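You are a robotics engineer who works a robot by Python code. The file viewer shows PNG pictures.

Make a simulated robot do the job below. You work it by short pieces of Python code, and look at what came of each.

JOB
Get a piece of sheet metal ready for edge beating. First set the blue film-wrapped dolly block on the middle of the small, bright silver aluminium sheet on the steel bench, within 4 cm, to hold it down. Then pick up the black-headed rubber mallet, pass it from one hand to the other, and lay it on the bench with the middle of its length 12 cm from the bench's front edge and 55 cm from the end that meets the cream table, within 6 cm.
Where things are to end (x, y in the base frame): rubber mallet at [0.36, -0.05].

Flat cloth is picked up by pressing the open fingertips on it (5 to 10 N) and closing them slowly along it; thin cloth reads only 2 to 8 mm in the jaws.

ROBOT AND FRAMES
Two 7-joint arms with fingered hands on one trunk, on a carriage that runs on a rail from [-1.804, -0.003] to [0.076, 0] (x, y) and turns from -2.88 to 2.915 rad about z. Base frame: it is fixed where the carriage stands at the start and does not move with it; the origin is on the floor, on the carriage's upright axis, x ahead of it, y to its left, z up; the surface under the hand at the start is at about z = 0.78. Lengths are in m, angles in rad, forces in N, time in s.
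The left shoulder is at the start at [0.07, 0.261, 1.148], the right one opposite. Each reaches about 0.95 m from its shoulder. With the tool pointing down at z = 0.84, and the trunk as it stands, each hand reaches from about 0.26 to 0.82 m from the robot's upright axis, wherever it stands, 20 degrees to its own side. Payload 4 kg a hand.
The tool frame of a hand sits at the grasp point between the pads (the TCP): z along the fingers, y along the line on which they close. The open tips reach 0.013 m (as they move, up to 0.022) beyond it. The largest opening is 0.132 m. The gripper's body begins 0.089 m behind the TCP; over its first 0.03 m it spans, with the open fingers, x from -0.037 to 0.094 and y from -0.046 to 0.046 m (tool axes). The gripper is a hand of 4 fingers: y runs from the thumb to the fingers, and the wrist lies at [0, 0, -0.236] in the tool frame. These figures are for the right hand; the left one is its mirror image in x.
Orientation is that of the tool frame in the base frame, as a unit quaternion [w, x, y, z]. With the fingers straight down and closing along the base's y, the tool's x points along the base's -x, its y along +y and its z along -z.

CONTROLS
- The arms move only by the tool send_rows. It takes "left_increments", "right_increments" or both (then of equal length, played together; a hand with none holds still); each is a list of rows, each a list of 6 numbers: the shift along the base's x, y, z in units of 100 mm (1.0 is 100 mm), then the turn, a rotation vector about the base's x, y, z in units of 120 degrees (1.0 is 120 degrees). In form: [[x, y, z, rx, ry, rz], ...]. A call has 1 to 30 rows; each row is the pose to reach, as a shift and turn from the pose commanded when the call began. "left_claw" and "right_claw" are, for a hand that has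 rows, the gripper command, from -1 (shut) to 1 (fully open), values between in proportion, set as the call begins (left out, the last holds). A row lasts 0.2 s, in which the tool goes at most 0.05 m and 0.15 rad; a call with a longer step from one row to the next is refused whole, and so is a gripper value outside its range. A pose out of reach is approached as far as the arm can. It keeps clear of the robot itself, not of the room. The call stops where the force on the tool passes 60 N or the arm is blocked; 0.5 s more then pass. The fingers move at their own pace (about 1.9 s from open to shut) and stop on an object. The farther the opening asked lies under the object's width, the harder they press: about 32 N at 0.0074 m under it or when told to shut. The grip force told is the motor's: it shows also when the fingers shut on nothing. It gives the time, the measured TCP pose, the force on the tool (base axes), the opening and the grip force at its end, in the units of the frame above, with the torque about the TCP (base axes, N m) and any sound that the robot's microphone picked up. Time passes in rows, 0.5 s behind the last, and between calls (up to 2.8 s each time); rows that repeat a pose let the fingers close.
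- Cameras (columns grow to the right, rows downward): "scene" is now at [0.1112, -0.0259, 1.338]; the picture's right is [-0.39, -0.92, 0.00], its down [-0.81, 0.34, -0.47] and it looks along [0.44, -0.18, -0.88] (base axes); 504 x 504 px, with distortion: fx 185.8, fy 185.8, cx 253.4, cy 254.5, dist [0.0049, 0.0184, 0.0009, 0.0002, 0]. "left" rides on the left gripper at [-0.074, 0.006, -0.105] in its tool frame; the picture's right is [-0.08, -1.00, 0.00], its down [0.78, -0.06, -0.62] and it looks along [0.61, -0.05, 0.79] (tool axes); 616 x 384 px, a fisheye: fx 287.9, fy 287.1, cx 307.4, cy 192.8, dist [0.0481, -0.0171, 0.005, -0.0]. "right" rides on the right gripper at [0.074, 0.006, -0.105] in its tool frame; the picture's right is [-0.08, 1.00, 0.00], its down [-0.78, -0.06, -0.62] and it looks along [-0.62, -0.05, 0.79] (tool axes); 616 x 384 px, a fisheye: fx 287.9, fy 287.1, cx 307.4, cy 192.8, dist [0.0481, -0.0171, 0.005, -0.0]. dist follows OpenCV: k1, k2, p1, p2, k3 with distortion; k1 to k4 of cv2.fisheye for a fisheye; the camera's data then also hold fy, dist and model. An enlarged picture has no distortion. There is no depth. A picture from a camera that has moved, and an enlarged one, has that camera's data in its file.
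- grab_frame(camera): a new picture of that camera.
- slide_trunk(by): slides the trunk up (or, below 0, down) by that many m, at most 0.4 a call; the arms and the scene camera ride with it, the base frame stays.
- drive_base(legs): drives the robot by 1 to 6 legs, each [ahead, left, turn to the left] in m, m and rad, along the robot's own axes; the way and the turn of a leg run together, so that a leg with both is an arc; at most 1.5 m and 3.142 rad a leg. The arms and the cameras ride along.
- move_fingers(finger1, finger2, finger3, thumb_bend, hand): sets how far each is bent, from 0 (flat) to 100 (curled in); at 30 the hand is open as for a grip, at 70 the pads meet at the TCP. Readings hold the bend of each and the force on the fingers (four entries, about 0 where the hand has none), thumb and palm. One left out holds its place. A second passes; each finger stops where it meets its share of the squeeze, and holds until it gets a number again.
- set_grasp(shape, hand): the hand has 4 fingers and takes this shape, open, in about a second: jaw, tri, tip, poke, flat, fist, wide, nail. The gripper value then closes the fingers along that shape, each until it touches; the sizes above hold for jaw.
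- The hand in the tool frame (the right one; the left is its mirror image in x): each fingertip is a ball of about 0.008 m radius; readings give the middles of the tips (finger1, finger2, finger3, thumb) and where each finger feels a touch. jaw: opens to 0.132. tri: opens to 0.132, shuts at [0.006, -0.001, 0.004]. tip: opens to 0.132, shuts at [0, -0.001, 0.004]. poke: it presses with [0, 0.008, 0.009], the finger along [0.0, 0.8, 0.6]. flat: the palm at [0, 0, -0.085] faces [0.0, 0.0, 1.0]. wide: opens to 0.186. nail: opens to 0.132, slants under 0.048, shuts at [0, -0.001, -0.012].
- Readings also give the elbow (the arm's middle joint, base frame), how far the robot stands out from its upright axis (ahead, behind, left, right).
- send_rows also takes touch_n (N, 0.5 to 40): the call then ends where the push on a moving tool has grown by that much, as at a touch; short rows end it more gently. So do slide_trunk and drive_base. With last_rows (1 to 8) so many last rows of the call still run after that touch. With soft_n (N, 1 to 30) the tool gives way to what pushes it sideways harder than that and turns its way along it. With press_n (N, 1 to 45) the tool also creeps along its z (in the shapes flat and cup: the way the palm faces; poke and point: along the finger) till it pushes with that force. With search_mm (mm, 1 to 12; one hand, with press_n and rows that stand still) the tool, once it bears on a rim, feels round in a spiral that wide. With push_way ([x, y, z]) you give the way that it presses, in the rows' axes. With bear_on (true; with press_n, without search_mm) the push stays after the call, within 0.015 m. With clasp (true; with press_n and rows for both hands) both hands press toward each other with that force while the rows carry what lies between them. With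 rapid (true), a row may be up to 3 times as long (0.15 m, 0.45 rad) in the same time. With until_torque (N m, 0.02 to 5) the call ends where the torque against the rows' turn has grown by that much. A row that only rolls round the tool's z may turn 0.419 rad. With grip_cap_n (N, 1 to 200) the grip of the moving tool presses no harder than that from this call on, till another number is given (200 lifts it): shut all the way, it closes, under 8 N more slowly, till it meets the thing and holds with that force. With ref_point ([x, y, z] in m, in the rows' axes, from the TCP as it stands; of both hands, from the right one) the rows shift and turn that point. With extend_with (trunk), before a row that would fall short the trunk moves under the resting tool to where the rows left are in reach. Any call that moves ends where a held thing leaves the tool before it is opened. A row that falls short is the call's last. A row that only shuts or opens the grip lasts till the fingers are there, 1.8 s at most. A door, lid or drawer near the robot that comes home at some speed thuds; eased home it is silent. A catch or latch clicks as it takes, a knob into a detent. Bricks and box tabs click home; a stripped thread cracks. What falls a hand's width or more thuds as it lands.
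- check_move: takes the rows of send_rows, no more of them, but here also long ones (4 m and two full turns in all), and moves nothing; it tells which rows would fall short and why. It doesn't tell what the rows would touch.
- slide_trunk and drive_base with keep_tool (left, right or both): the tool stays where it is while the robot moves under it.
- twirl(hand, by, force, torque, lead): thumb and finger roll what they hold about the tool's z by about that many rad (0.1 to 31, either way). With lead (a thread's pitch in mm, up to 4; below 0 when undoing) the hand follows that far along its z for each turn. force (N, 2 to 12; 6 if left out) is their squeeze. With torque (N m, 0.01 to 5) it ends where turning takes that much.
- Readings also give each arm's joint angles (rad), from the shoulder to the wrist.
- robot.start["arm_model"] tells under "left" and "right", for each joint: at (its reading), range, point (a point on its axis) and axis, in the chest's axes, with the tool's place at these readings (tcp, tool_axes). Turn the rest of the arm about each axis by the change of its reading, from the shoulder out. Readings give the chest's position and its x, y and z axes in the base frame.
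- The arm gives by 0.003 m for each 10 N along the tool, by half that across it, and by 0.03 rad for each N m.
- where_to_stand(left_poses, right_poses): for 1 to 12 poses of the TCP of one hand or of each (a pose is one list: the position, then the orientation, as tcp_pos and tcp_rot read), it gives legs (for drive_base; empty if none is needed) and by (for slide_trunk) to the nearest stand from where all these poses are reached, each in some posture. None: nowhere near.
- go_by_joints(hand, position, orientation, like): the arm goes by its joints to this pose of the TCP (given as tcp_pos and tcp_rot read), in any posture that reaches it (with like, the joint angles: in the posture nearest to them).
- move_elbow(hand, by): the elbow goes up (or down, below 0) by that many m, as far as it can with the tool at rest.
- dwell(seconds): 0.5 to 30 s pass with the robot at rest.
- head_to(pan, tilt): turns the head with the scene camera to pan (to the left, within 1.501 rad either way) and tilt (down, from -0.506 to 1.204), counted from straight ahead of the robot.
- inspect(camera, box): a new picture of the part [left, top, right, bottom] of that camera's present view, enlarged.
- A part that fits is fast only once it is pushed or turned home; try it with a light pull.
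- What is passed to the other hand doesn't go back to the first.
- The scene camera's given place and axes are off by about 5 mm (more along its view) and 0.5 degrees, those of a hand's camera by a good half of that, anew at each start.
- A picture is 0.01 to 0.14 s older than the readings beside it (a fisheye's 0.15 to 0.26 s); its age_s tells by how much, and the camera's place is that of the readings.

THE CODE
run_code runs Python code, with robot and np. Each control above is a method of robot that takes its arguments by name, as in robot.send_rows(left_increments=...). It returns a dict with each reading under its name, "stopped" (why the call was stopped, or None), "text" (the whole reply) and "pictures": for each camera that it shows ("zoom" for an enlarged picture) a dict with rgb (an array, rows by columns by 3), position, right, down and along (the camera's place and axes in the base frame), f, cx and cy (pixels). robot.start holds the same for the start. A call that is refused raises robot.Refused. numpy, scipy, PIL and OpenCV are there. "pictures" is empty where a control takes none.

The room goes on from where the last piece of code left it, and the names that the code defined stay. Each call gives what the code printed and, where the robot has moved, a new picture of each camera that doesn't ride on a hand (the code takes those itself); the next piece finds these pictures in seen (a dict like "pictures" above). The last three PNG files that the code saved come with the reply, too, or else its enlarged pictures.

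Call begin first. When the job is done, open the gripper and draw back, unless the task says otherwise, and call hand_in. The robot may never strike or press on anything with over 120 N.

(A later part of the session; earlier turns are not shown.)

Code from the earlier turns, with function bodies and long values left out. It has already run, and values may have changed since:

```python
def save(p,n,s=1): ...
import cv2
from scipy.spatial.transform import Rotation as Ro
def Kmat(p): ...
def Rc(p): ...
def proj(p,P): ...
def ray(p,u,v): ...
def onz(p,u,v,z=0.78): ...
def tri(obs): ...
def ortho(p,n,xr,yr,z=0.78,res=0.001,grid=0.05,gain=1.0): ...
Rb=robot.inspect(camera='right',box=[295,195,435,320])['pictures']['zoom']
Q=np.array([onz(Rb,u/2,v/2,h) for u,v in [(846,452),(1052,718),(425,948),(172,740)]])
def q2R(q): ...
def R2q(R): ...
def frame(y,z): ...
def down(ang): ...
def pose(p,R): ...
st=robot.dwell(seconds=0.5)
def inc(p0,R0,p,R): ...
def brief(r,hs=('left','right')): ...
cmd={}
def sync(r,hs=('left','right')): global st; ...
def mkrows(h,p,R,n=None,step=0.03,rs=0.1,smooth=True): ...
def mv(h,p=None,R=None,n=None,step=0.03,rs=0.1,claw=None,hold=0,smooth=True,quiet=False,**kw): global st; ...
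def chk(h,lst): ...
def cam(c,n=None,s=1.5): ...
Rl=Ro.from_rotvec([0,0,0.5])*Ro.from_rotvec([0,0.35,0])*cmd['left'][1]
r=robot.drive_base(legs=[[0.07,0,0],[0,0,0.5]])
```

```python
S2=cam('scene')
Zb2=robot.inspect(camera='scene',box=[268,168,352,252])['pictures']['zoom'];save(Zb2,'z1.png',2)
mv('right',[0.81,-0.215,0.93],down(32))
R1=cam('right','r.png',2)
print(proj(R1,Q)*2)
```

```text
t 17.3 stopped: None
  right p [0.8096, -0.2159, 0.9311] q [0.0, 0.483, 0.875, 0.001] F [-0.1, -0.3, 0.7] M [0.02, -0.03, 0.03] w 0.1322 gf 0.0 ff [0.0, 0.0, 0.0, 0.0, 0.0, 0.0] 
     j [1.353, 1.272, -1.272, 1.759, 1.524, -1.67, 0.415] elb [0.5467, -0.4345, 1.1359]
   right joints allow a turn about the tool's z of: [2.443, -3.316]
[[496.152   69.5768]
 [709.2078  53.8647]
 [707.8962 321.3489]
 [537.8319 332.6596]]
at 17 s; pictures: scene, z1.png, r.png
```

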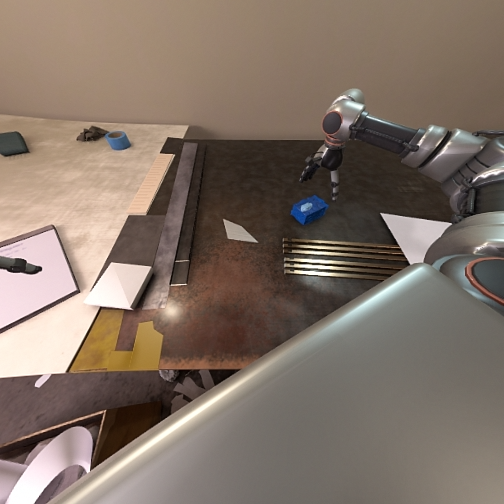

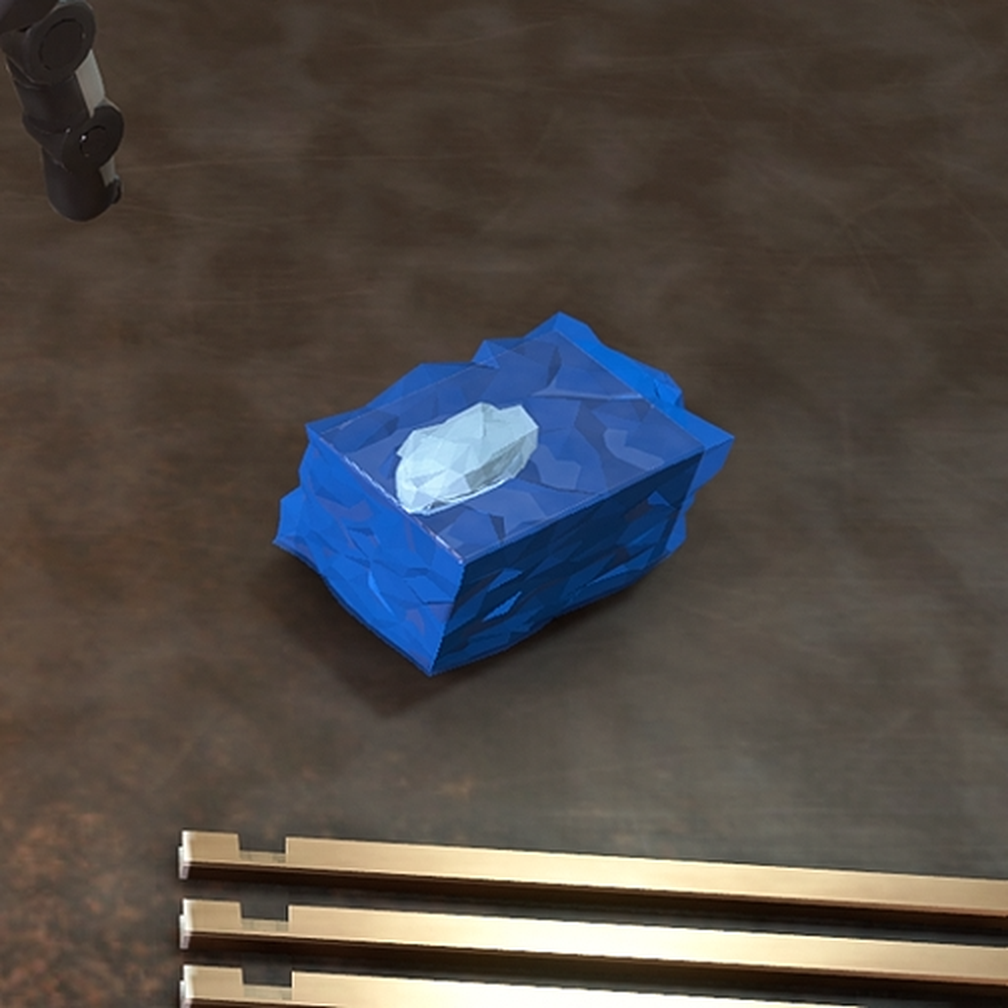

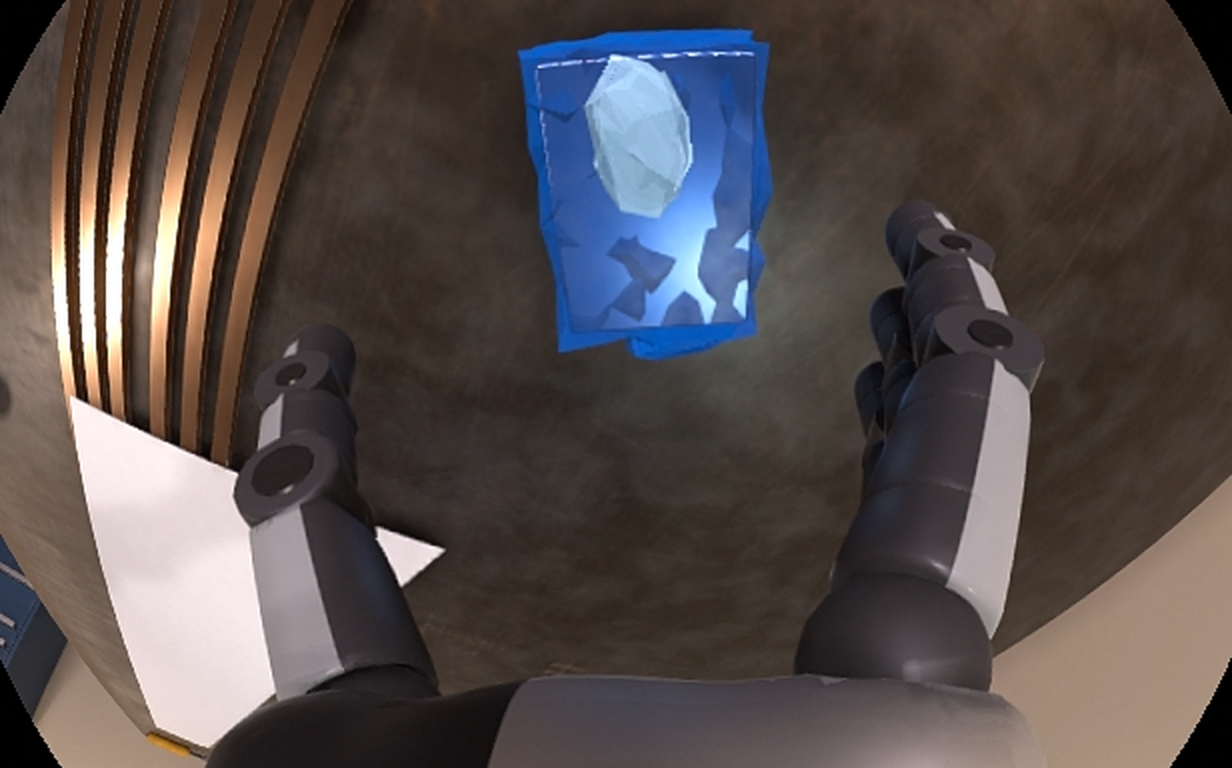

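```python
c2=[(463,562),(318,430),(556,330),(703,452)];c1=[(538,67),(755,53),(745,322),(572,332)];cb=[(846,452),(1052,718),(425,948),(172,740)]
T=[]
for a,b,c in zip(c2,c1,cb):
    X=tri([(Zb2,a[0]/2,a[1]/2),(R1,b[0]/2,b[1]/2)]);print(X, tri([(Rb,c[0]/2,c[1]/2),(R1,b[0]/2,b[1]/2)]));T.append(X[0])
T=np.array(T);print(T.mean(0),np.linalg.norm(T[1]-T[0]),np.linalg.norm(T[3]-T[0]))
for hh in (0.83,0.84):
    Q1=np.array([onz(R1,u/2,v/2,hh) for u,v in c1]);print(Q1,Q1.mean(0),np.linalg.norm(Q1[1]-Q1[0]),np.linalg.norm(Q1[3]-Q1[0]),np.degrees(np.arctan2(*(Q1[3]-Q1[0]+Q1[2]-Q1[1])[1::-1])))
print(R1['position'],R1['age_s'])
R1b=cam('right','r.png',2);print(R1b['position'])
ortho(S2,'o.png',(0.2,1.0),(-0.5,0.6),res=0.001,grid=0.05,gain=1.4);
```

```text
(array([ 0.7623, -0.1873,  0.8296]), [array([-5.6, -0.1]), array([-3.3,  4.2])]) (array([ 0.7631, -0.1845,  0.8266]), [array([ 1.4, -0.7]), array([-0. ,  0.6])])
(array([ 0.8231, -0.1463,  0.8365]), [array([-3.1, -1.1]), array([-2.8,  2.1])]) (array([ 0.8271, -0.1447,  0.8257]), [array([ 3.4, -1.2]), array([-0.1,  1.5])])
(array([ 0.8823, -0.2406,  0.8323]), [array([-5.4,  1.1]), array([-2.5,  3.8])]) (array([ 0.8859, -0.2397,  0.8252]), [array([ 0.8, -0.7]), array([-0. ,  0.4])])
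(array([ 0.8222, -0.284 ,  0.8247]), [array([-5.2,  2.2]), array([-1.6,  3.9])]) (array([ 0.8216, -0.2792,  0.8263]), [array([ 1.1, -1.1]), array([-0. ,  0.5])])
[ 0.8225 -0.2145  0.8308] 0.0737184773045605 0.11381678485445682
[[ 0.7631 -0.1836  0.83  ]
 [ 0.8256 -0.1438  0.83  ]
 [ 0.8832 -0.2374  0.83  ]
 [ 0.8206 -0.2764  0.83  ]] [ 0.8231 -0.2103  0.83  ] 0.07402656582982164 0.10916861043133418 -58.29662630242133
[[ 0.7637 -0.182   0.84  ]
 [ 0.8231 -0.1441  0.84  ]
 [ 0.878  -0.2332  0.84  ]
 [ 0.8184 -0.2703  0.84  ]] [ 0.8208 -0.2074  0.84  ] 0.07043478679877734 0.10387173462195357 -58.29662630242133
[ 0.7755 -0.1502  1.0361] 0.185
[ 0.7755 -0.1502  1.0361]
at 17 s; pictures: r.png, o.png
```

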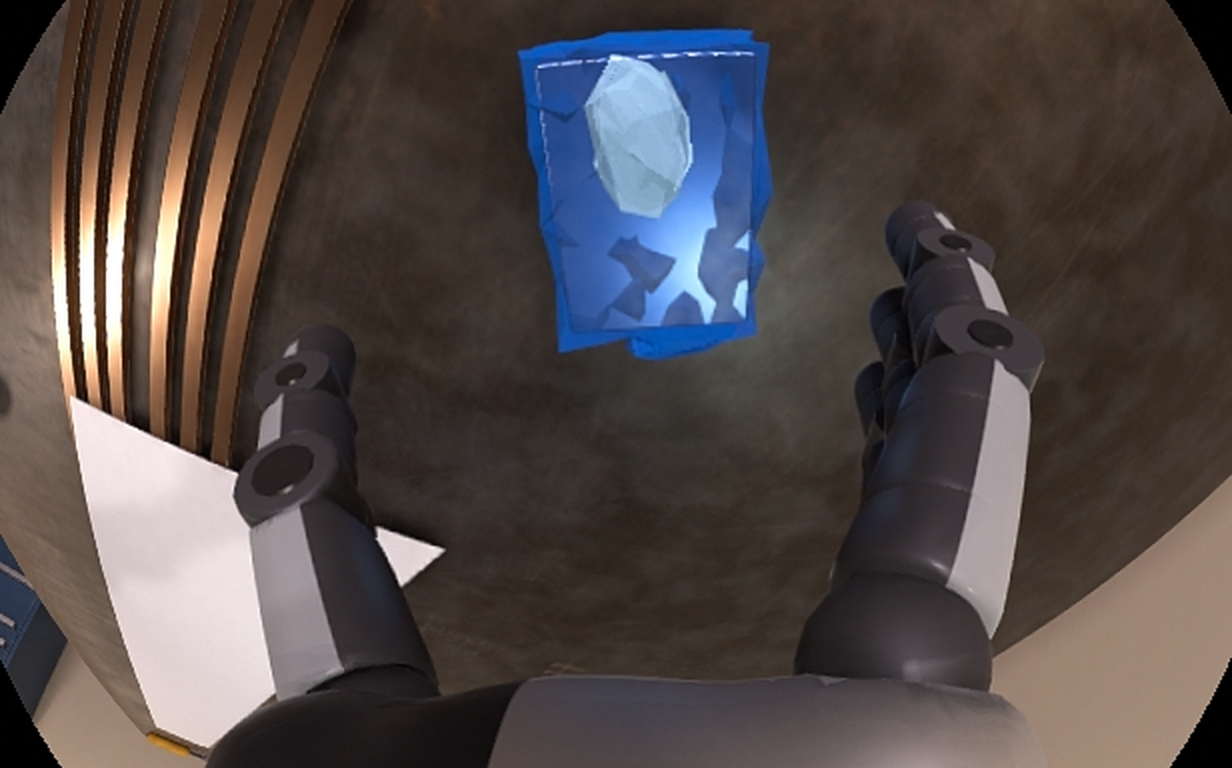

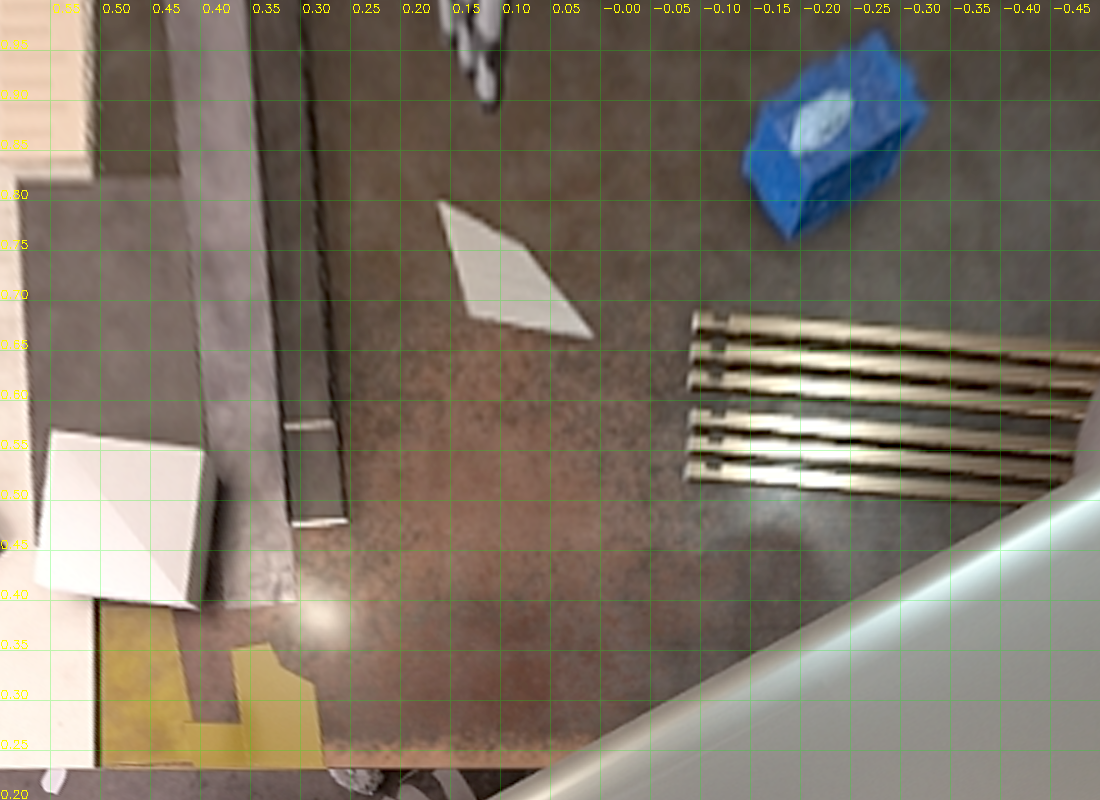

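```python
mv('right',[0.823,-0.211,0.87],down(31.7))
cam('right','r0.png',1.5)
r=mv('right',[0.823,-0.211,0.809],down(31.7),n=10,touch_n=5)
R2=cam('right','r.png',1.5)
```

```text
t 18.4 stopped: None
  right p [0.8215, -0.2107, 0.8689] q [0.0, 0.488, 0.873, -0.001] F [0.1, 0.0, -0.7] M [0.03, 0.0, -0.02] w 0.1322 gf 0.1 ff [0.0, 0.0, 0.0, 0.1, 0.0, 0.1] 
     j [1.251, 1.229, -1.307, 1.693, 1.461, -1.548, 0.4] elb [0.5539, -0.4194, 1.1168]
   right joints allow a turn about the tool's z of: [2.618, -3.316]
t 21.5 stopped: None
  right p [0.8247, -0.2103, 0.8084] q [0.001, 0.488, 0.873, -0.002] F [0.0, -0.2, -0.6] M [0.0, -0.03, -0.04] w 0.1322 gf 0.1 ff [0.0, 0.0, 0.0, 0.0, 0.0, 0.1] 
     j [1.154, 1.196, -1.335, 1.639, 1.408, -1.429, 0.386] elb [0.5534, -0.4153, 1.0977]
   right joints allow a turn about the tool's z of: [2.618, -3.316]
at 21 s; pictures: scene, r0.png, r.png
```

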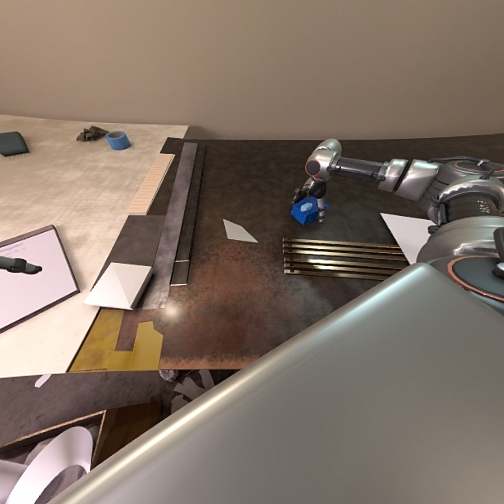

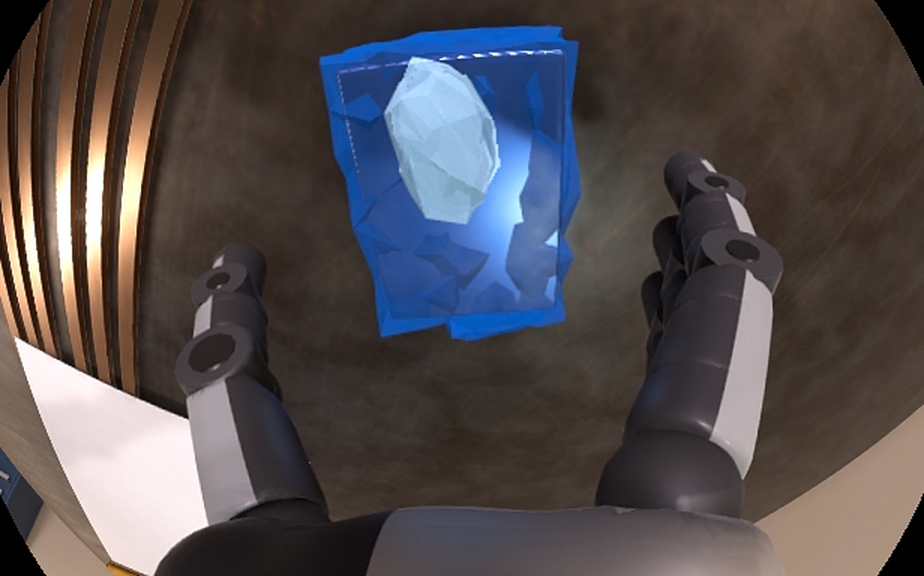

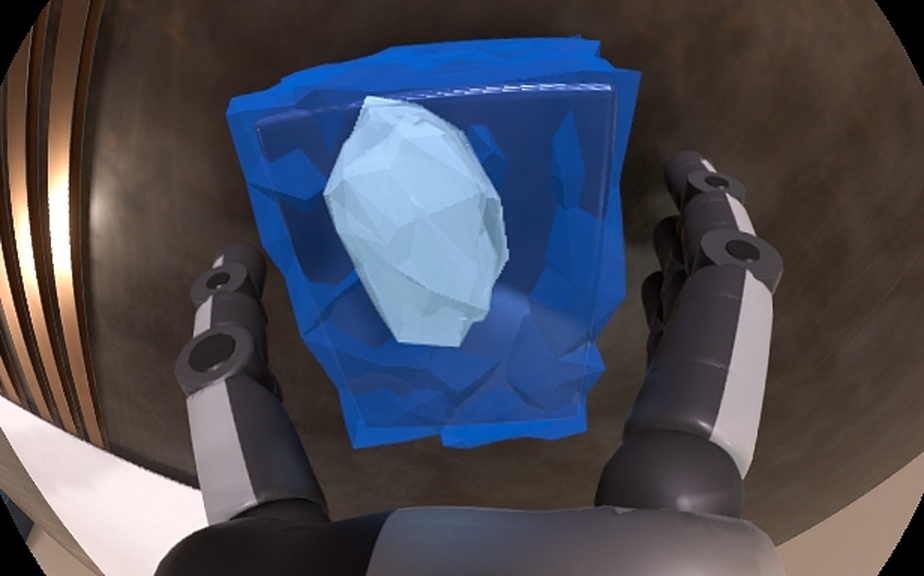

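```python
c3=[(257,125),(612,86),(577,420),(357,430)]
T=np.array([tri([(R2,a[0]/1.5,a[1]/1.5),(R1,b[0]/2,b[1]/2),(Rb,c[0]/2,c[1]/2)])[0] for a,b,c in zip(c3,c1,cb)]);print(T,T.mean(0))
print(np.array([onz(R2,a[0]/1.5,a[1]/1.5,0.827) for a in c3]).mean(0))
r=mv('right',n=10,claw=-1)
print(r['right_fingertips'],r['right_bend'])
cam('right','r.png',1.5);
```

```text
[[ 0.7631 -0.1842  0.8262]
 [ 0.827  -0.144   0.8252]
 [ 0.8874 -0.2395  0.8247]
 [ 0.8201 -0.2789  0.8272]] [ 0.8244 -0.2116  0.8258]
[ 0.8236 -0.2105  0.827 ]
t 26.0 stopped: None
  right p [0.8251, -0.2104, 0.8084] q [0.001, 0.488, 0.873, 0.001] F [1.0, -1.7, -0.3] M [0.03, -0.11, 0.03] w 0.0794 gf 32.0 ff [11.0, 10.8, 10.8, 0.1, 32.2, 0.0] 
     j [1.152, 1.197, -1.333, 1.642, 1.407, -1.424, 0.387] elb [0.5546, -0.4198, 1.0966]
   right joints allow a turn about the tool's z of: [2.618, -3.316]
[[0.0223, 0.0476, 0.0044], [-0.0006, 0.0486, 0.0042], [-0.0233, 0.0495, 0.0045], [0.0001, -0.053, 0.0036]] [46.0, 45.0, 45.0, 46.0]
at 26 s; pictures: scene, r.png
```

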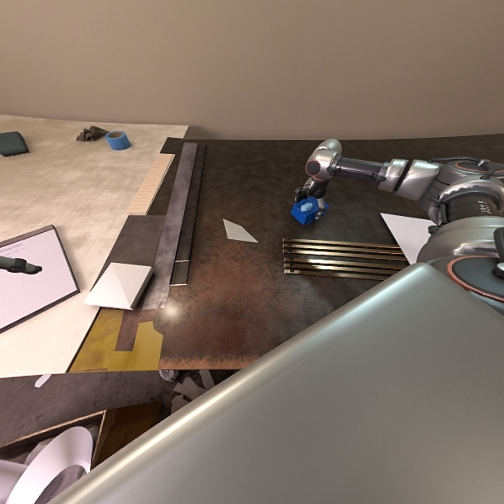

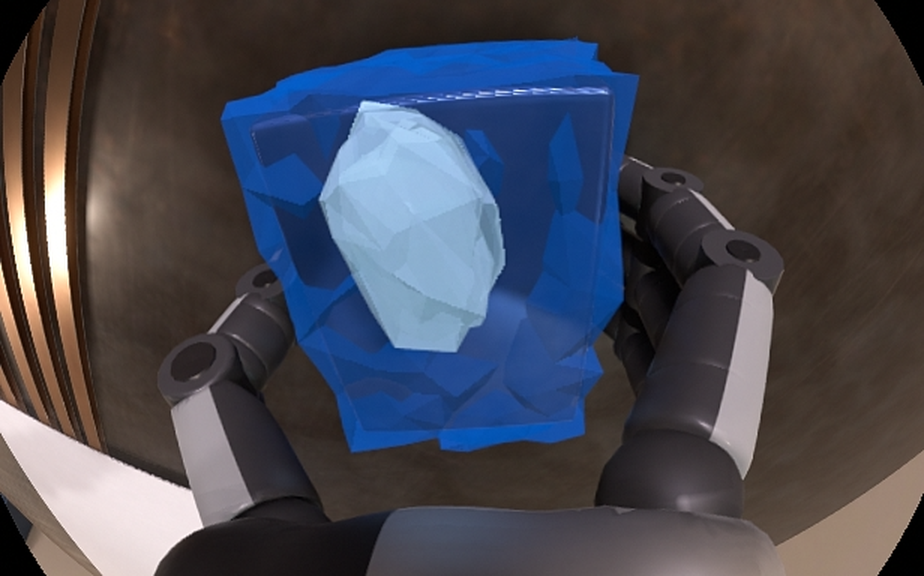

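```python
p=cmd['right'][0]
r=mv('right',p+[0,0,0.018],n=8,hold=3)
cam('right','r.png',1.5);
```

```text
t 28.3 stopped: None
  right p [0.8284, -0.213, 0.8134] q [-0.003, 0.488, 0.873, -0.001] F [-0.3, -0.4, -34.8] M [0.1, 0.04, -0.03] w 0.0807 gf 32.3 ff [11.5, 11.1, 11.1, 0.0, 32.8, 0.0] 
     j [1.161, 1.204, -1.323, 1.646, 1.419, -1.447, 0.382] elb [0.5548, -0.4182, 1.1005]
   right joints allow a turn about the tool's z of: [2.618, -3.316]
at 28 s; pictures: scene, r.png
```

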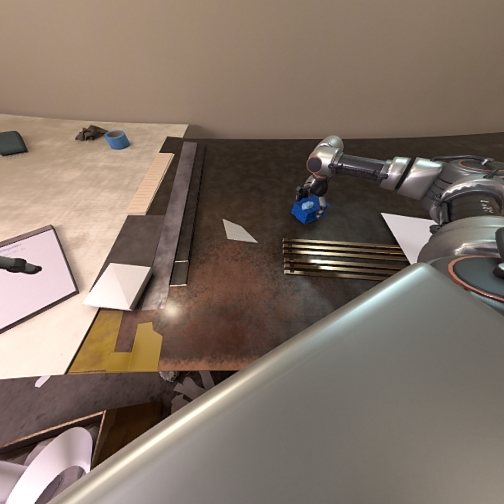

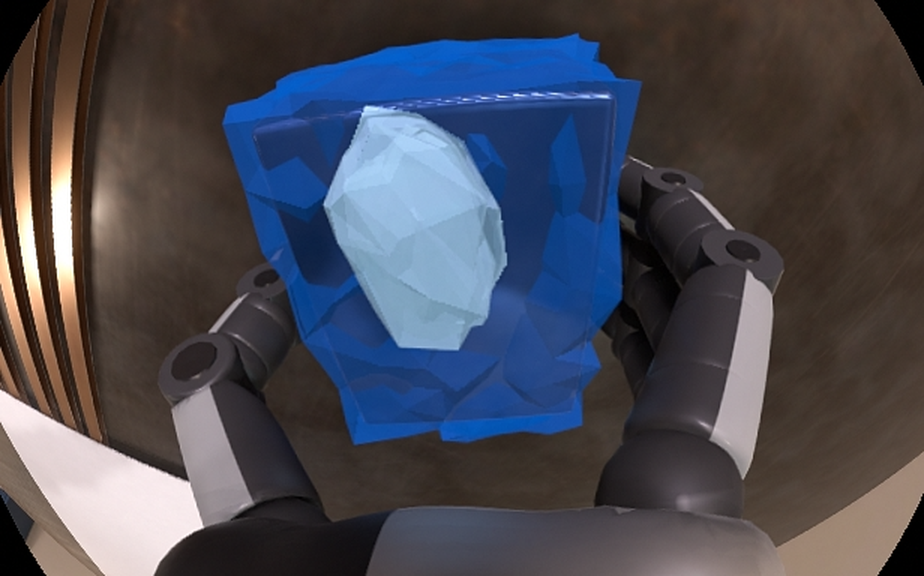

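```python
Ra=cam('right')
p=cmd['right'][0]
r=mv('right',p+[0,0,0.012],n=6,hold=4)
Rb_=cam('right','r.png',1.5)
def shift(a,b,box):
    g=lambda p:cv2.cvtColor(np.ascontiguousarray(p['rgb']),cv2.COLOR_RGB2GRAY).astype(np.float32)
    x0,y0,x1,y1=box;t=g(a)[y0:y1,x0:x1]
    m=cv2.matchTemplate(g(b),t,cv2.TM_CCOEFF_NORMED);_,v,_,l=cv2.minMaxLoc(m);return (l[0]-x0,l[1]-y0,round(v,3))
print(shift(Ra,Rb_,(200,60,350,245)),shift(Ra,Rb_,(225,265,395,300)))
```

```text
t 30.4 stopped: None
  right p [0.8268, -0.2115, 0.8371] q [-0.001, 0.488, 0.873, -0.001] F [-0.4, 0.8, -32.4] M [0.05, -0.04, -0.03] w 0.0807 gf 31.6 ff [11.1, 10.8, 10.5, 0.0, 31.2, 0.0] 
     j [1.166, 1.211, -1.283, 1.663, 1.422, -1.491, 0.387] elb [0.5546, -0.4211, 1.1096]
   right joints allow a turn about the tool's z of: [2.618, -3.316]
(7, 25, 0.81) (4, -29, 0.69)
at 30 s; pictures: scene, r.png
```

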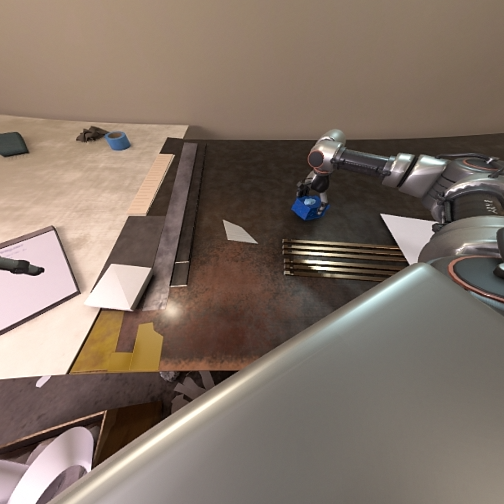

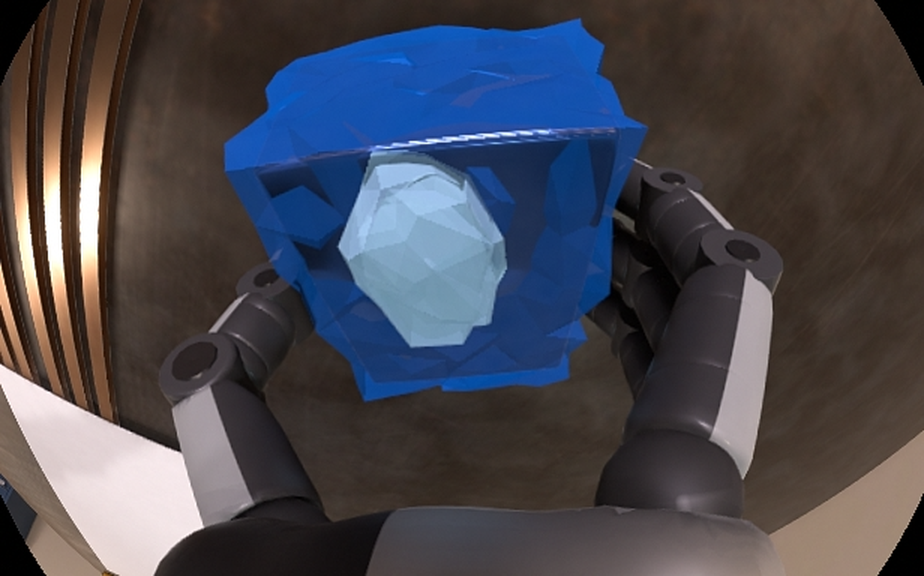

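```python
Zb3=robot.inspect(camera='scene',box=[278,172,342,236])['pictures']['zoom'];save(Zb3,'z1.png',2)
# block pose in tool frame
from scipy.optimize import least_squares
def blockpose(p,uv,s):
    M=np.array([[-.0555,-.037,0],[-.0555,.037,0],[.0555,.037,0],[.0555,-.037,0]])
    R0=Ro.from_euler('z',-58.3,degrees=True)
    f=lambda x:(proj(p,(Ro.from_rotvec(x[3:])*R0).apply(M)+x[:3])-np.array(uv)/s).ravel()
    o=least_squares(f,[0.82,-0.21,0.83,0,0,0]);return o.x,np.abs(o.fun).max()
print(blockpose(R2,c3,1.5))
print(blockpose(Rb_,[(258,172),(616,133),(560,365),(370,383)],1.5))
print(r['right_fingertips'],r['text'])
```

```text
(array([ 0.8236, -0.2096,  0.8279, -0.0094,  0.0053,  0.002 ]), np.float64(5.485819079006831))
(array([ 0.8297, -0.2192,  0.8438,  0.2273,  0.2089, -0.0049]), np.float64(3.363653745918441))
[[0.0223, 0.0476, 0.0044], [0.0005, 0.0475, 0.0053], [-0.0231, 0.0489, 0.0061], [0.0007, -0.0521, 0.0039]] time_s: 30.4
left_tcp_pos: [0.3567, 0.5282, 1.0311]
left_tcp_rot: [-0.004, -0.251, 0.968, 0.0]
left_ft_force: [0.8, 0.9, -0.6]
left_mean force: [-0.06, -0.08, 0.12]
left_moment: [-0.02, -0.04, 0.01]
left_gripper_width: 0.1321
left_finger_force: 0.0
left_shape: jaw
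left_bend: [30.0, 30.0, 30.0, 30.0]
left_finger forces: [0.0, 0.1, 0.1, 0.0, 0.0, 0.0]
left_fingertips: [[-0.0225, 0.0738, 0.004], [-0.0005, 0.0739, 0.0049], [0.0231, 0.0745, 0.0045], [-0.0003, -0.0765, 0.0044]]
left_joint angles: [1.635, 1.038, -1.36, 1.751, -1.485, 1.829, -0.838]
left_elbow: [0.05, 0.6322, 1.1796]
right_tcp_pos: [0.8268, -0.2115, 0.8371]
right_tcp_rot: [-0.001, 0.488, 0.873, -0.001]
right_ft_force: [-0.4, 0.8, -32.4]
right_mean force: [-0.8, 0.31, -32.86]
right_moment: [0.05, -0.04, -0.03]
right_gripper_width: 0.0807
right_finger_force: 31.6
right_shape: jaw
right_bend: [46.0, 45.0, 45.0, 46.0]
right_finger forces: [11.1, 10.8, 10.5, 0.0, 31.2, 0.0]
right_fingertips: [[0.0223, 0.0476, 0.0044], [0.0005, 0.0475, 0.0053], [-0.0231, 0.0489, 0.0061], [0.0007, -0.0521, 0.0039]]
right_touch: [[0.0233, 0.0428, 0.0044], [-0.0001, 0.0441, 0.0056], [-0.0228, 0.0437, 0.0052], [0.0, -0.0443, 0.0037]]
right_joint angles: [1.166, 1.211, -1.283, 1.663, 1.422, -1.491, 0.387]
right_elbow: [0.5546, -0.4211, 1.1096]
right joints allow a turn about the tool's z of: [2.618, -3.316]
trunk travel left (down, up): [-0.634, 0.306]
robot x, y, heading: [0.0704, 0.0015, 0.499]
stands out: [0.634, 1.89, 1.106, 0.673]
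chest position: [0.0758, -0.0015, 1.161]
chest axes: [[0.8771, 0.4802, -0.0031], [-0.4802, 0.8771, 0.0029], [0.0041, -0.0011, 1.0]]
head pan, tilt: [-0.499, 0.949]
at 30 s; pictures: z1.png
```

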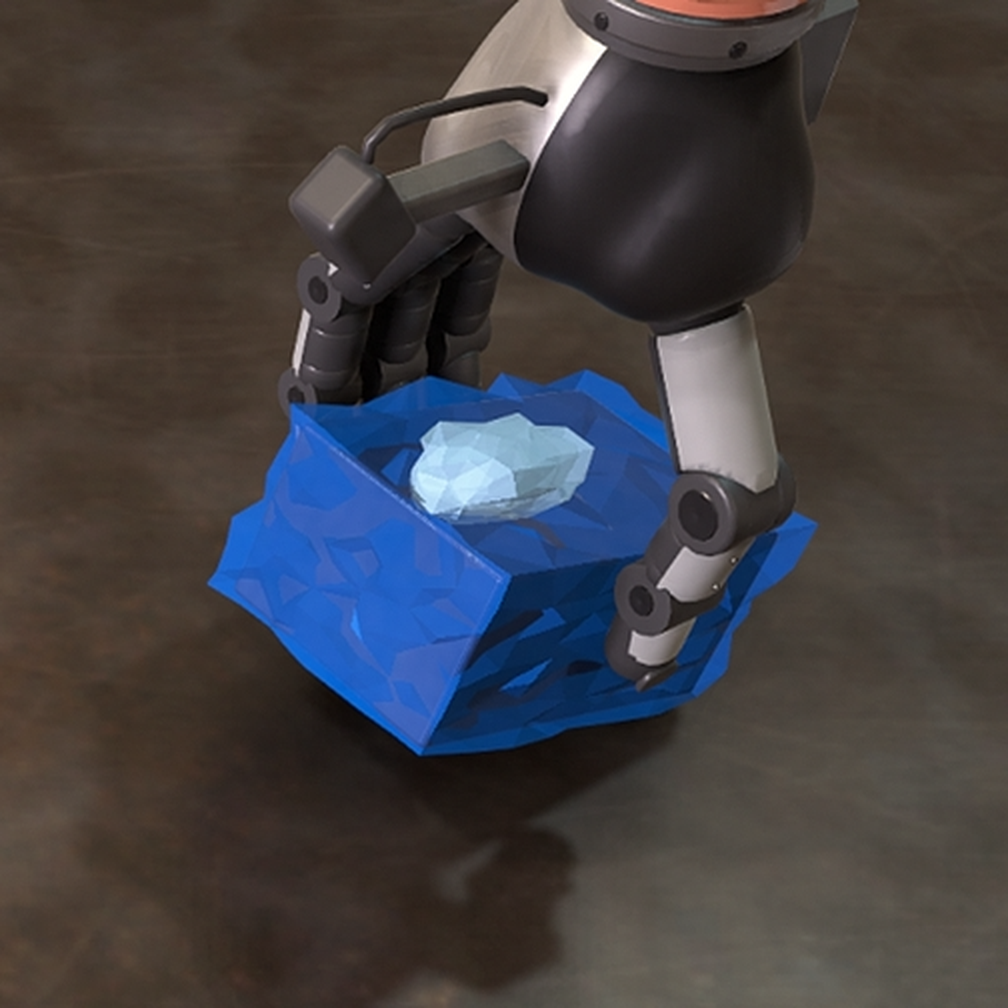

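```python
p=cmd['right'][0]
r=mv('right',p+[0,0,-0.028],n=12,smooth=False,touch_n=28)
Rc_=cam('right','r.png',1.5)
```

```text
t 33.1 stopped: None
  right p [0.8252, -0.2104, 0.8196] q [0.011, 0.486, 0.874, 0.009] F [-6.4, 0.7, -13.0] M [0.15, -0.87, 0.08] w 0.08 gf 31.9 ff [10.2, 9.9, 10.9, 0.0, 35.2, 0.0] 
     j [1.124, 1.211, -1.29, 1.67, 1.382, -1.429, 0.396] elb [0.5504, -0.4232, 1.1023]
   right joints allow a turn about the tool's z of: [2.618, -3.316]
at 33 s; pictures: scene, r.png
```

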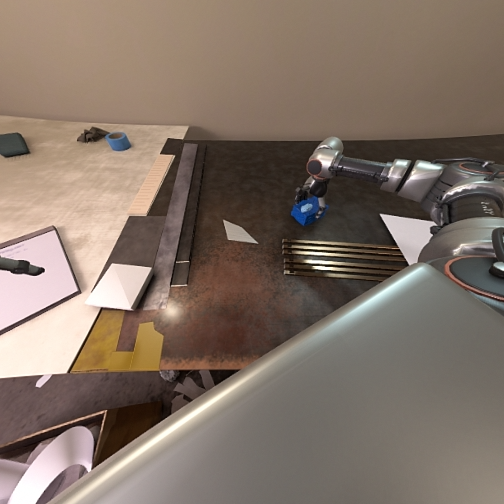

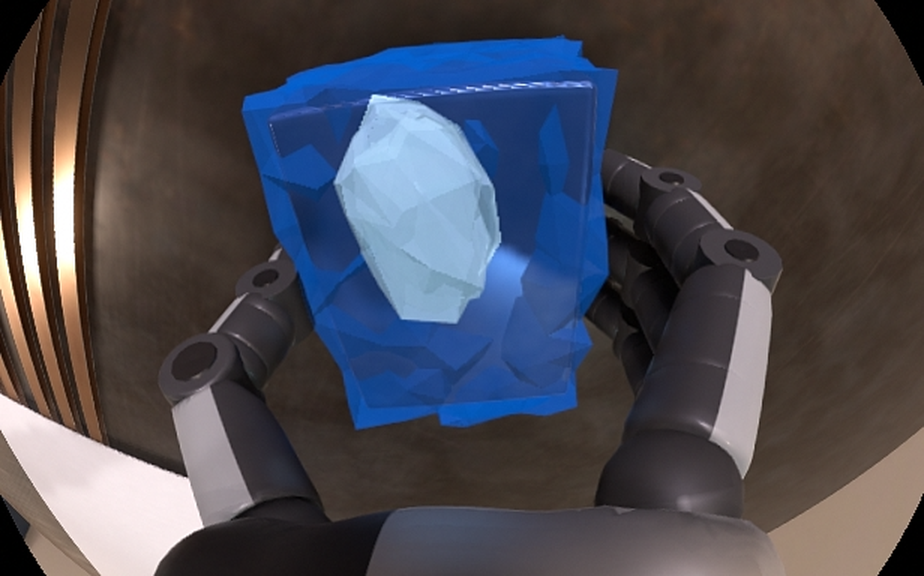

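```python
p=cmd['right'][0]
r=mv('right',p+[0,0,-0.003],n=3,smooth=False,hold=2)
r=mv('right',n=6,claw=1)
Rc_=cam('right','r.png',2)
Rt=cmd['right'][1];pt=cmd['right'][0]
print(proj(Rc_,Rt.apply(r['right_fingertips'])+pt)*2)
```

```text
t 34.2 stopped: None
  right p [0.8251, -0.2105, 0.8194] q [0.011, 0.486, 0.874, 0.009] F [-3.0, 1.3, -5.2] M [0.09, -0.73, 0.08] w 0.08 gf 31.8 ff [10.7, 10.5, 11.3, 0.0, 34.1, 0.1] 
     j [1.121, 1.213, -1.288, 1.67, 1.382, -1.426, 0.396] elb [0.5496, -0.423, 1.1014]
   right joints allow a turn about the tool's z of: [2.618, -3.316]
t 38.1 stopped: None
  right p [0.8247, -0.2103, 0.8248] q [0.019, 0.487, 0.873, 0.012] F [-0.1, 0.7, 0.5] M [0.01, -0.05, 0.02] w 0.1318 gf 0.1 ff [0.1, 0.0, 0.1, 0.0, 0.0, 0.0] 
     j [1.119, 1.222, -1.281, 1.691, 1.37, -1.426, 0.408] elb [0.5484, -0.4238, 1.1029]
   right joints allow a turn about the tool's z of: [2.618, -3.316]
[[932.88   239.6548]
 [914.7243 322.6727]
 [898.673  397.7796]
 [314.0727 364.7397]]
at 38 s; pictures: scene, r.png
```

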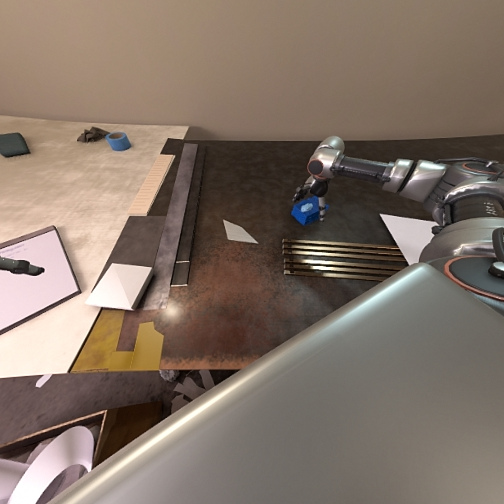

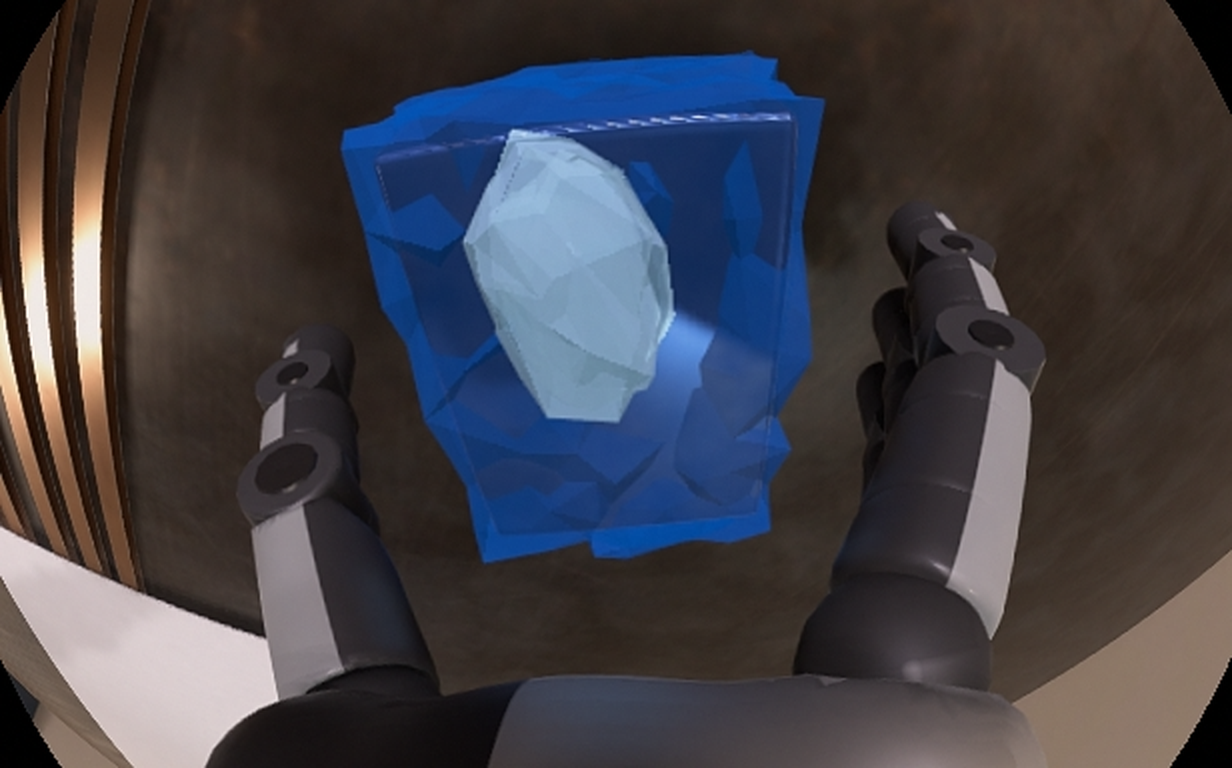

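```python
bp=blockpose(Rc_,[(376,162),(793,117),(757,515),(495,533)],2);print(bp)
ax=np.array([np.cos(np.radians(-58.3)),np.sin(np.radians(-58.3)),0])
c=bp[0][:3].copy();c[2]=0.803
g=c+ax*0.005
print(g,(g-np.array([0.8251,-0.2104,0.803]))@ax)
r=mv('right',g,down(31.7+np.degrees(bp[0][5])),n=6,touch_n=5)
cam('right','r.png',1.5);
```

```text
(array([ 0.8268, -0.2149,  0.8285,  0.022 , -0.0015,  0.0064]), np.float64(2.8553141754618423))
[ 0.8295 -0.2191  0.803 ] 0.009699297143045705
t 39.9 stopped: stopped in row 6 (right hand): the force on the tool changed by as much as was asked; the commanded pose now lies on the row's line, as far along as the tool got
  right p [0.8272, -0.2181, 0.7934] q [-0.01, 0.485, 0.874, -0.008] F [0.4, 0.4, 2.3] M [0.09, -0.1, -0.03] w 0.1318 gf 0.0 ff [0.3, 0.6, 0.8, 0.1, 0.0, 0.1] 
     j [1.091, 1.171, -1.288, 1.573, 1.405, -1.428, 0.328] elb [0.5566, -0.4127, 1.0873]
   right joints allow a turn about the tool's z of: [2.618, -3.316] | stopped in row 6 (right hand): the force on the tool changed by as much as was asked; the commanded pose now lies on the row's line, as far along as the tool got
at 40 s; pictures: scene, r.png
```

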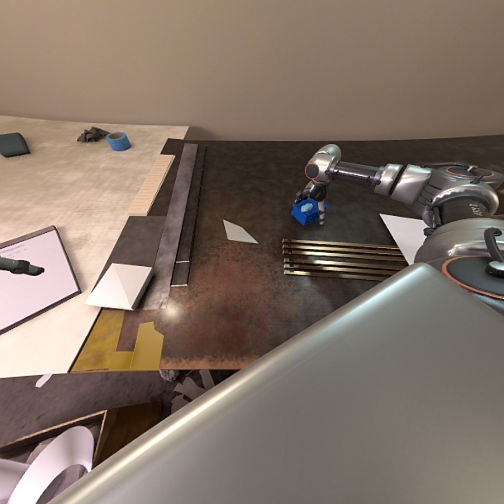

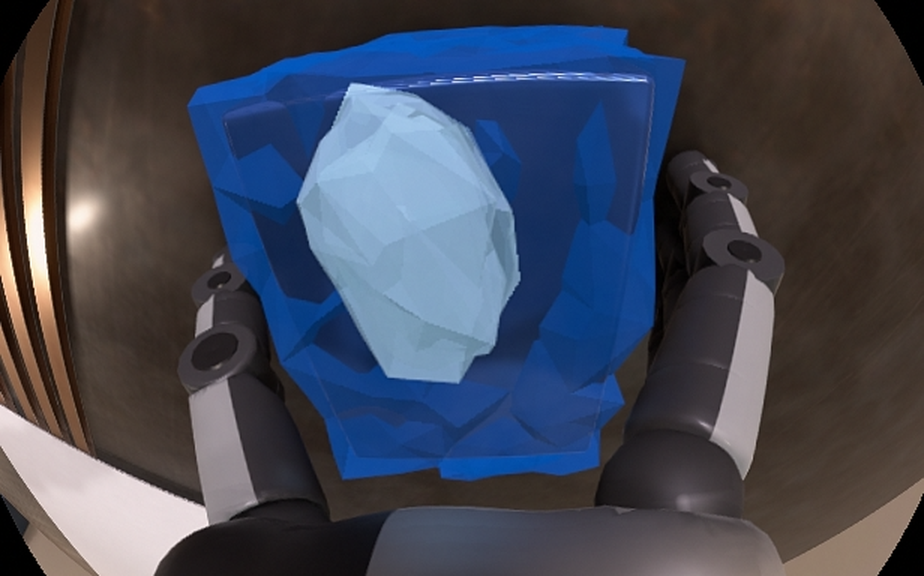

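```python
gR=down(31.7+np.degrees(bp[0][5]))
g=c+ax*0.005;g[2]=0.805
r=mv('right',g,gR,n=4,hold=6)
r=mv('right',g,gR,n=2,hold=4)
cam('right','r.png',1.5);
```

```text
t 42.0 stopped: None
  right p [0.8294, -0.2203, 0.8056] q [-0.007, 0.484, 0.875, -0.005] F [0.1, 0.7, 0.1] M [0.0, 0.0, -0.02] w 0.1317 gf 0.1 ff [0.0, 0.0, 0.0, 0.0, 0.0, 0.1] 
     j [1.103, 1.182, -1.278, 1.585, 1.408, -1.443, 0.33] elb [0.5566, -0.4148, 1.0909]
   right joints allow a turn about the tool's z of: [2.618, -3.316]
t 43.3 stopped: None
  right p [0.8295, -0.2172, 0.8051] q [-0.002, 0.484, 0.875, -0.001] F [1.1, 0.4, -0.2] M [0.02, -0.01, -0.02] w 0.1317 gf 0.1 ff [0.0, 0.0, 0.0, 0.0, 0.0, 0.0] 
     j [1.096, 1.187, -1.278, 1.604, 1.395, -1.429, 0.344] elb [0.5538, -0.4136, 1.0927]
   right joints allow a turn about the tool's z of: [2.618, -3.316]
at 43 s; pictures: scene, r.png
```

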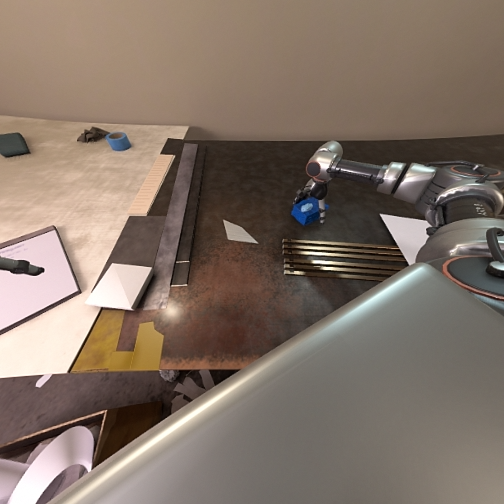

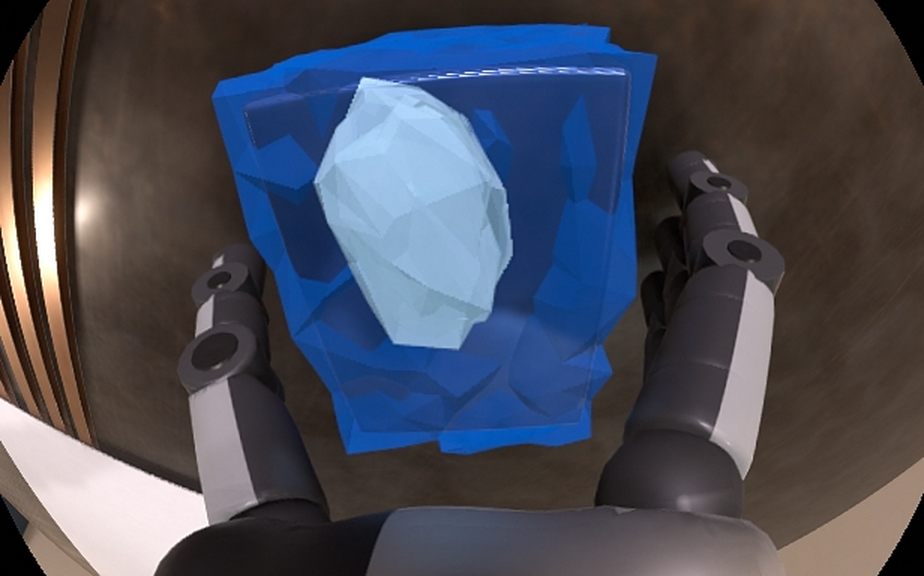

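```python
r=mv('right',n=10,claw=-1);print(r['right_touch'])
Ra=cam('right')
for k in range(5):
    r=mv('right',cmd['right'][0]+[0,0,0.004],n=4,smooth=False,hold=3,quiet=True)
    Rn=cam('right')
    ty=cmd['right'][1].apply([0,1,0])
    print(r['right_tcp_pos'],r['right_mean force'],'My',round(np.array(r['right_moment'])@ty,3),r['right_gripper_width'],shift(Ra,Rn,(200,45,350,100)),shift(Ra,Rn,(225,270,395,305)),r['stopped'])
save(Rn,'r.png',1.5)
```

```text
t 47.7 stopped: None
  right p [0.8298, -0.2175, 0.8047] q [-0.001, 0.484, 0.875, 0.002] F [0.7, -0.6, -0.1] M [0.04, -0.04, 0.02] w 0.0799 gf 32.5 ff [10.5, 10.0, 10.8, 0.1, 31.2, 0.0] 
     j [1.094, 1.189, -1.278, 1.606, 1.393, -1.424, 0.346] elb [0.553, -0.417, 1.0959]
   right joints allow a turn about the tool's z of: [2.618, -3.316]
[[0.0231, 0.0438, 0.0046], [-0.0002, 0.044, 0.0052], [-0.0223, 0.044, 0.0052], [0.0005, -0.0434, 0.004]]
[0.8301, -0.2183, 0.8037] [0.2, 0.59, -10.44] My -0.0 0.0799 (1, -1, 0.967) (0, -1, 0.977) None
[0.8303, -0.2182, 0.804] [-0.61, -1.7, -16.23] My -0.004 0.0799 (0, -1, 0.97) (0, -1, 0.987) None
[0.8305, -0.2181, 0.8056] [-2.37, -1.21, -25.11] My -0.003 0.0805 (0, -1, 0.994) (0, -2, 0.967) None
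[0.8321, -0.2173, 0.8068] [-0.14, 0.02, -34.94] My -0.023 0.0814 (2, -2, 0.979) (1, -3, 0.961) None
[0.8306, -0.2194, 0.809] [0.17, -0.06, -35.4] My -0.048 0.0815 (2, -2, 0.969) (1, -3, 0.953) None
at 55 s; pictures: scene, r.png
```

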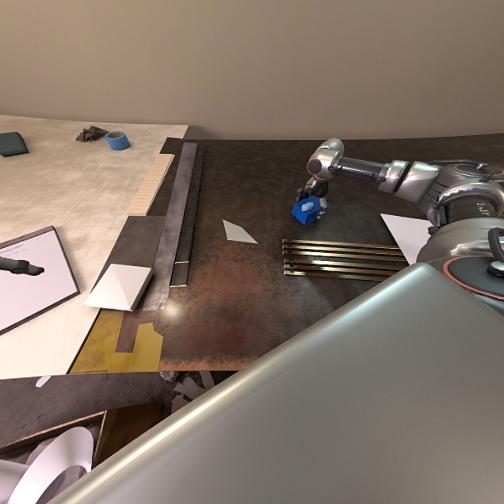

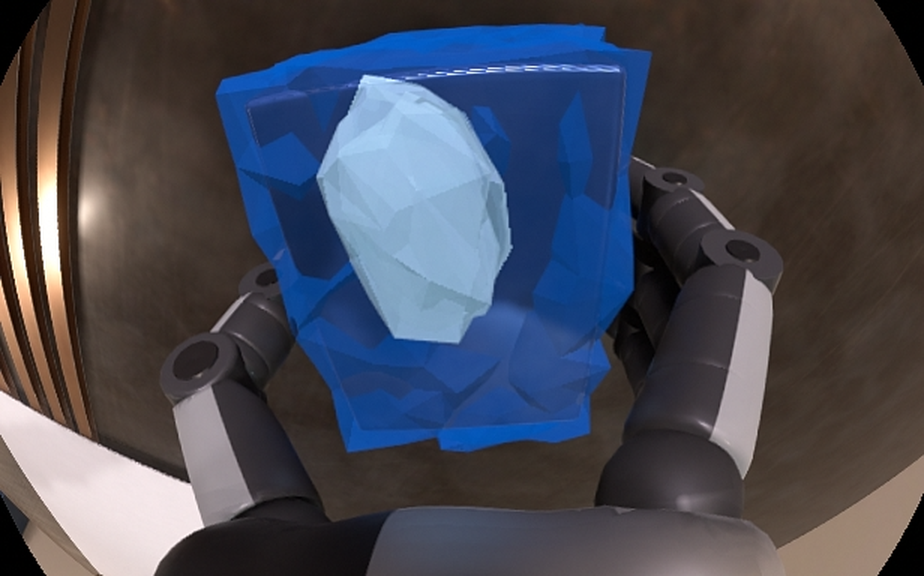

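```python
def log(r):
    global Rn
    Rn=cam('right');ty=cmd['right'][1].apply([0,1,0])
    print(r['time_s'],r['right_tcp_pos'],r['right_tcp_rot'],r.get('right_mean force',r['right_ft_force']),'My',round(np.array(r['right_moment'])@ty,3),r['right_gripper_width'],shift(Ra,Rn,(200,45,350,100)),shift(Ra,Rn,(225,270,395,305)),r['stopped'])
for k in range(3):
    r=mv('right',cmd['right'][0]+[0,0,0.001],n=4,smooth=False,hold=5,quiet=True);log(r)
save(Rn,'r.png',1.5)
Zb3=robot.inspect(camera='scene',box=[278,172,342,236])['pictures']['zoom'];save(Zb3,'z1.png',2)
```

```text
57.2 [0.8316, -0.2178, 0.8102] [-0.004, 0.485, 0.875, -0.002] [-0.13, 0.01, -35.75] My 0.004 0.0815 (3, -3, 0.966) (1, -3, 0.952) None
59.1 [0.8317, -0.218, 0.8107] [-0.004, 0.485, 0.875, -0.002] [0.01, 0.23, -35.67] My -0.079 0.0815 (3, -3, 0.968) (1, -3, 0.952) None
61.0 [0.8315, -0.2183, 0.813] [-0.004, 0.485, 0.875, -0.002] [-0.01, -0.11, -35.73] My 0.006 0.0815 (3, -3, 0.973) (1, -3, 0.951) None
at 61 s; pictures: scene, r.png, z1.png
```

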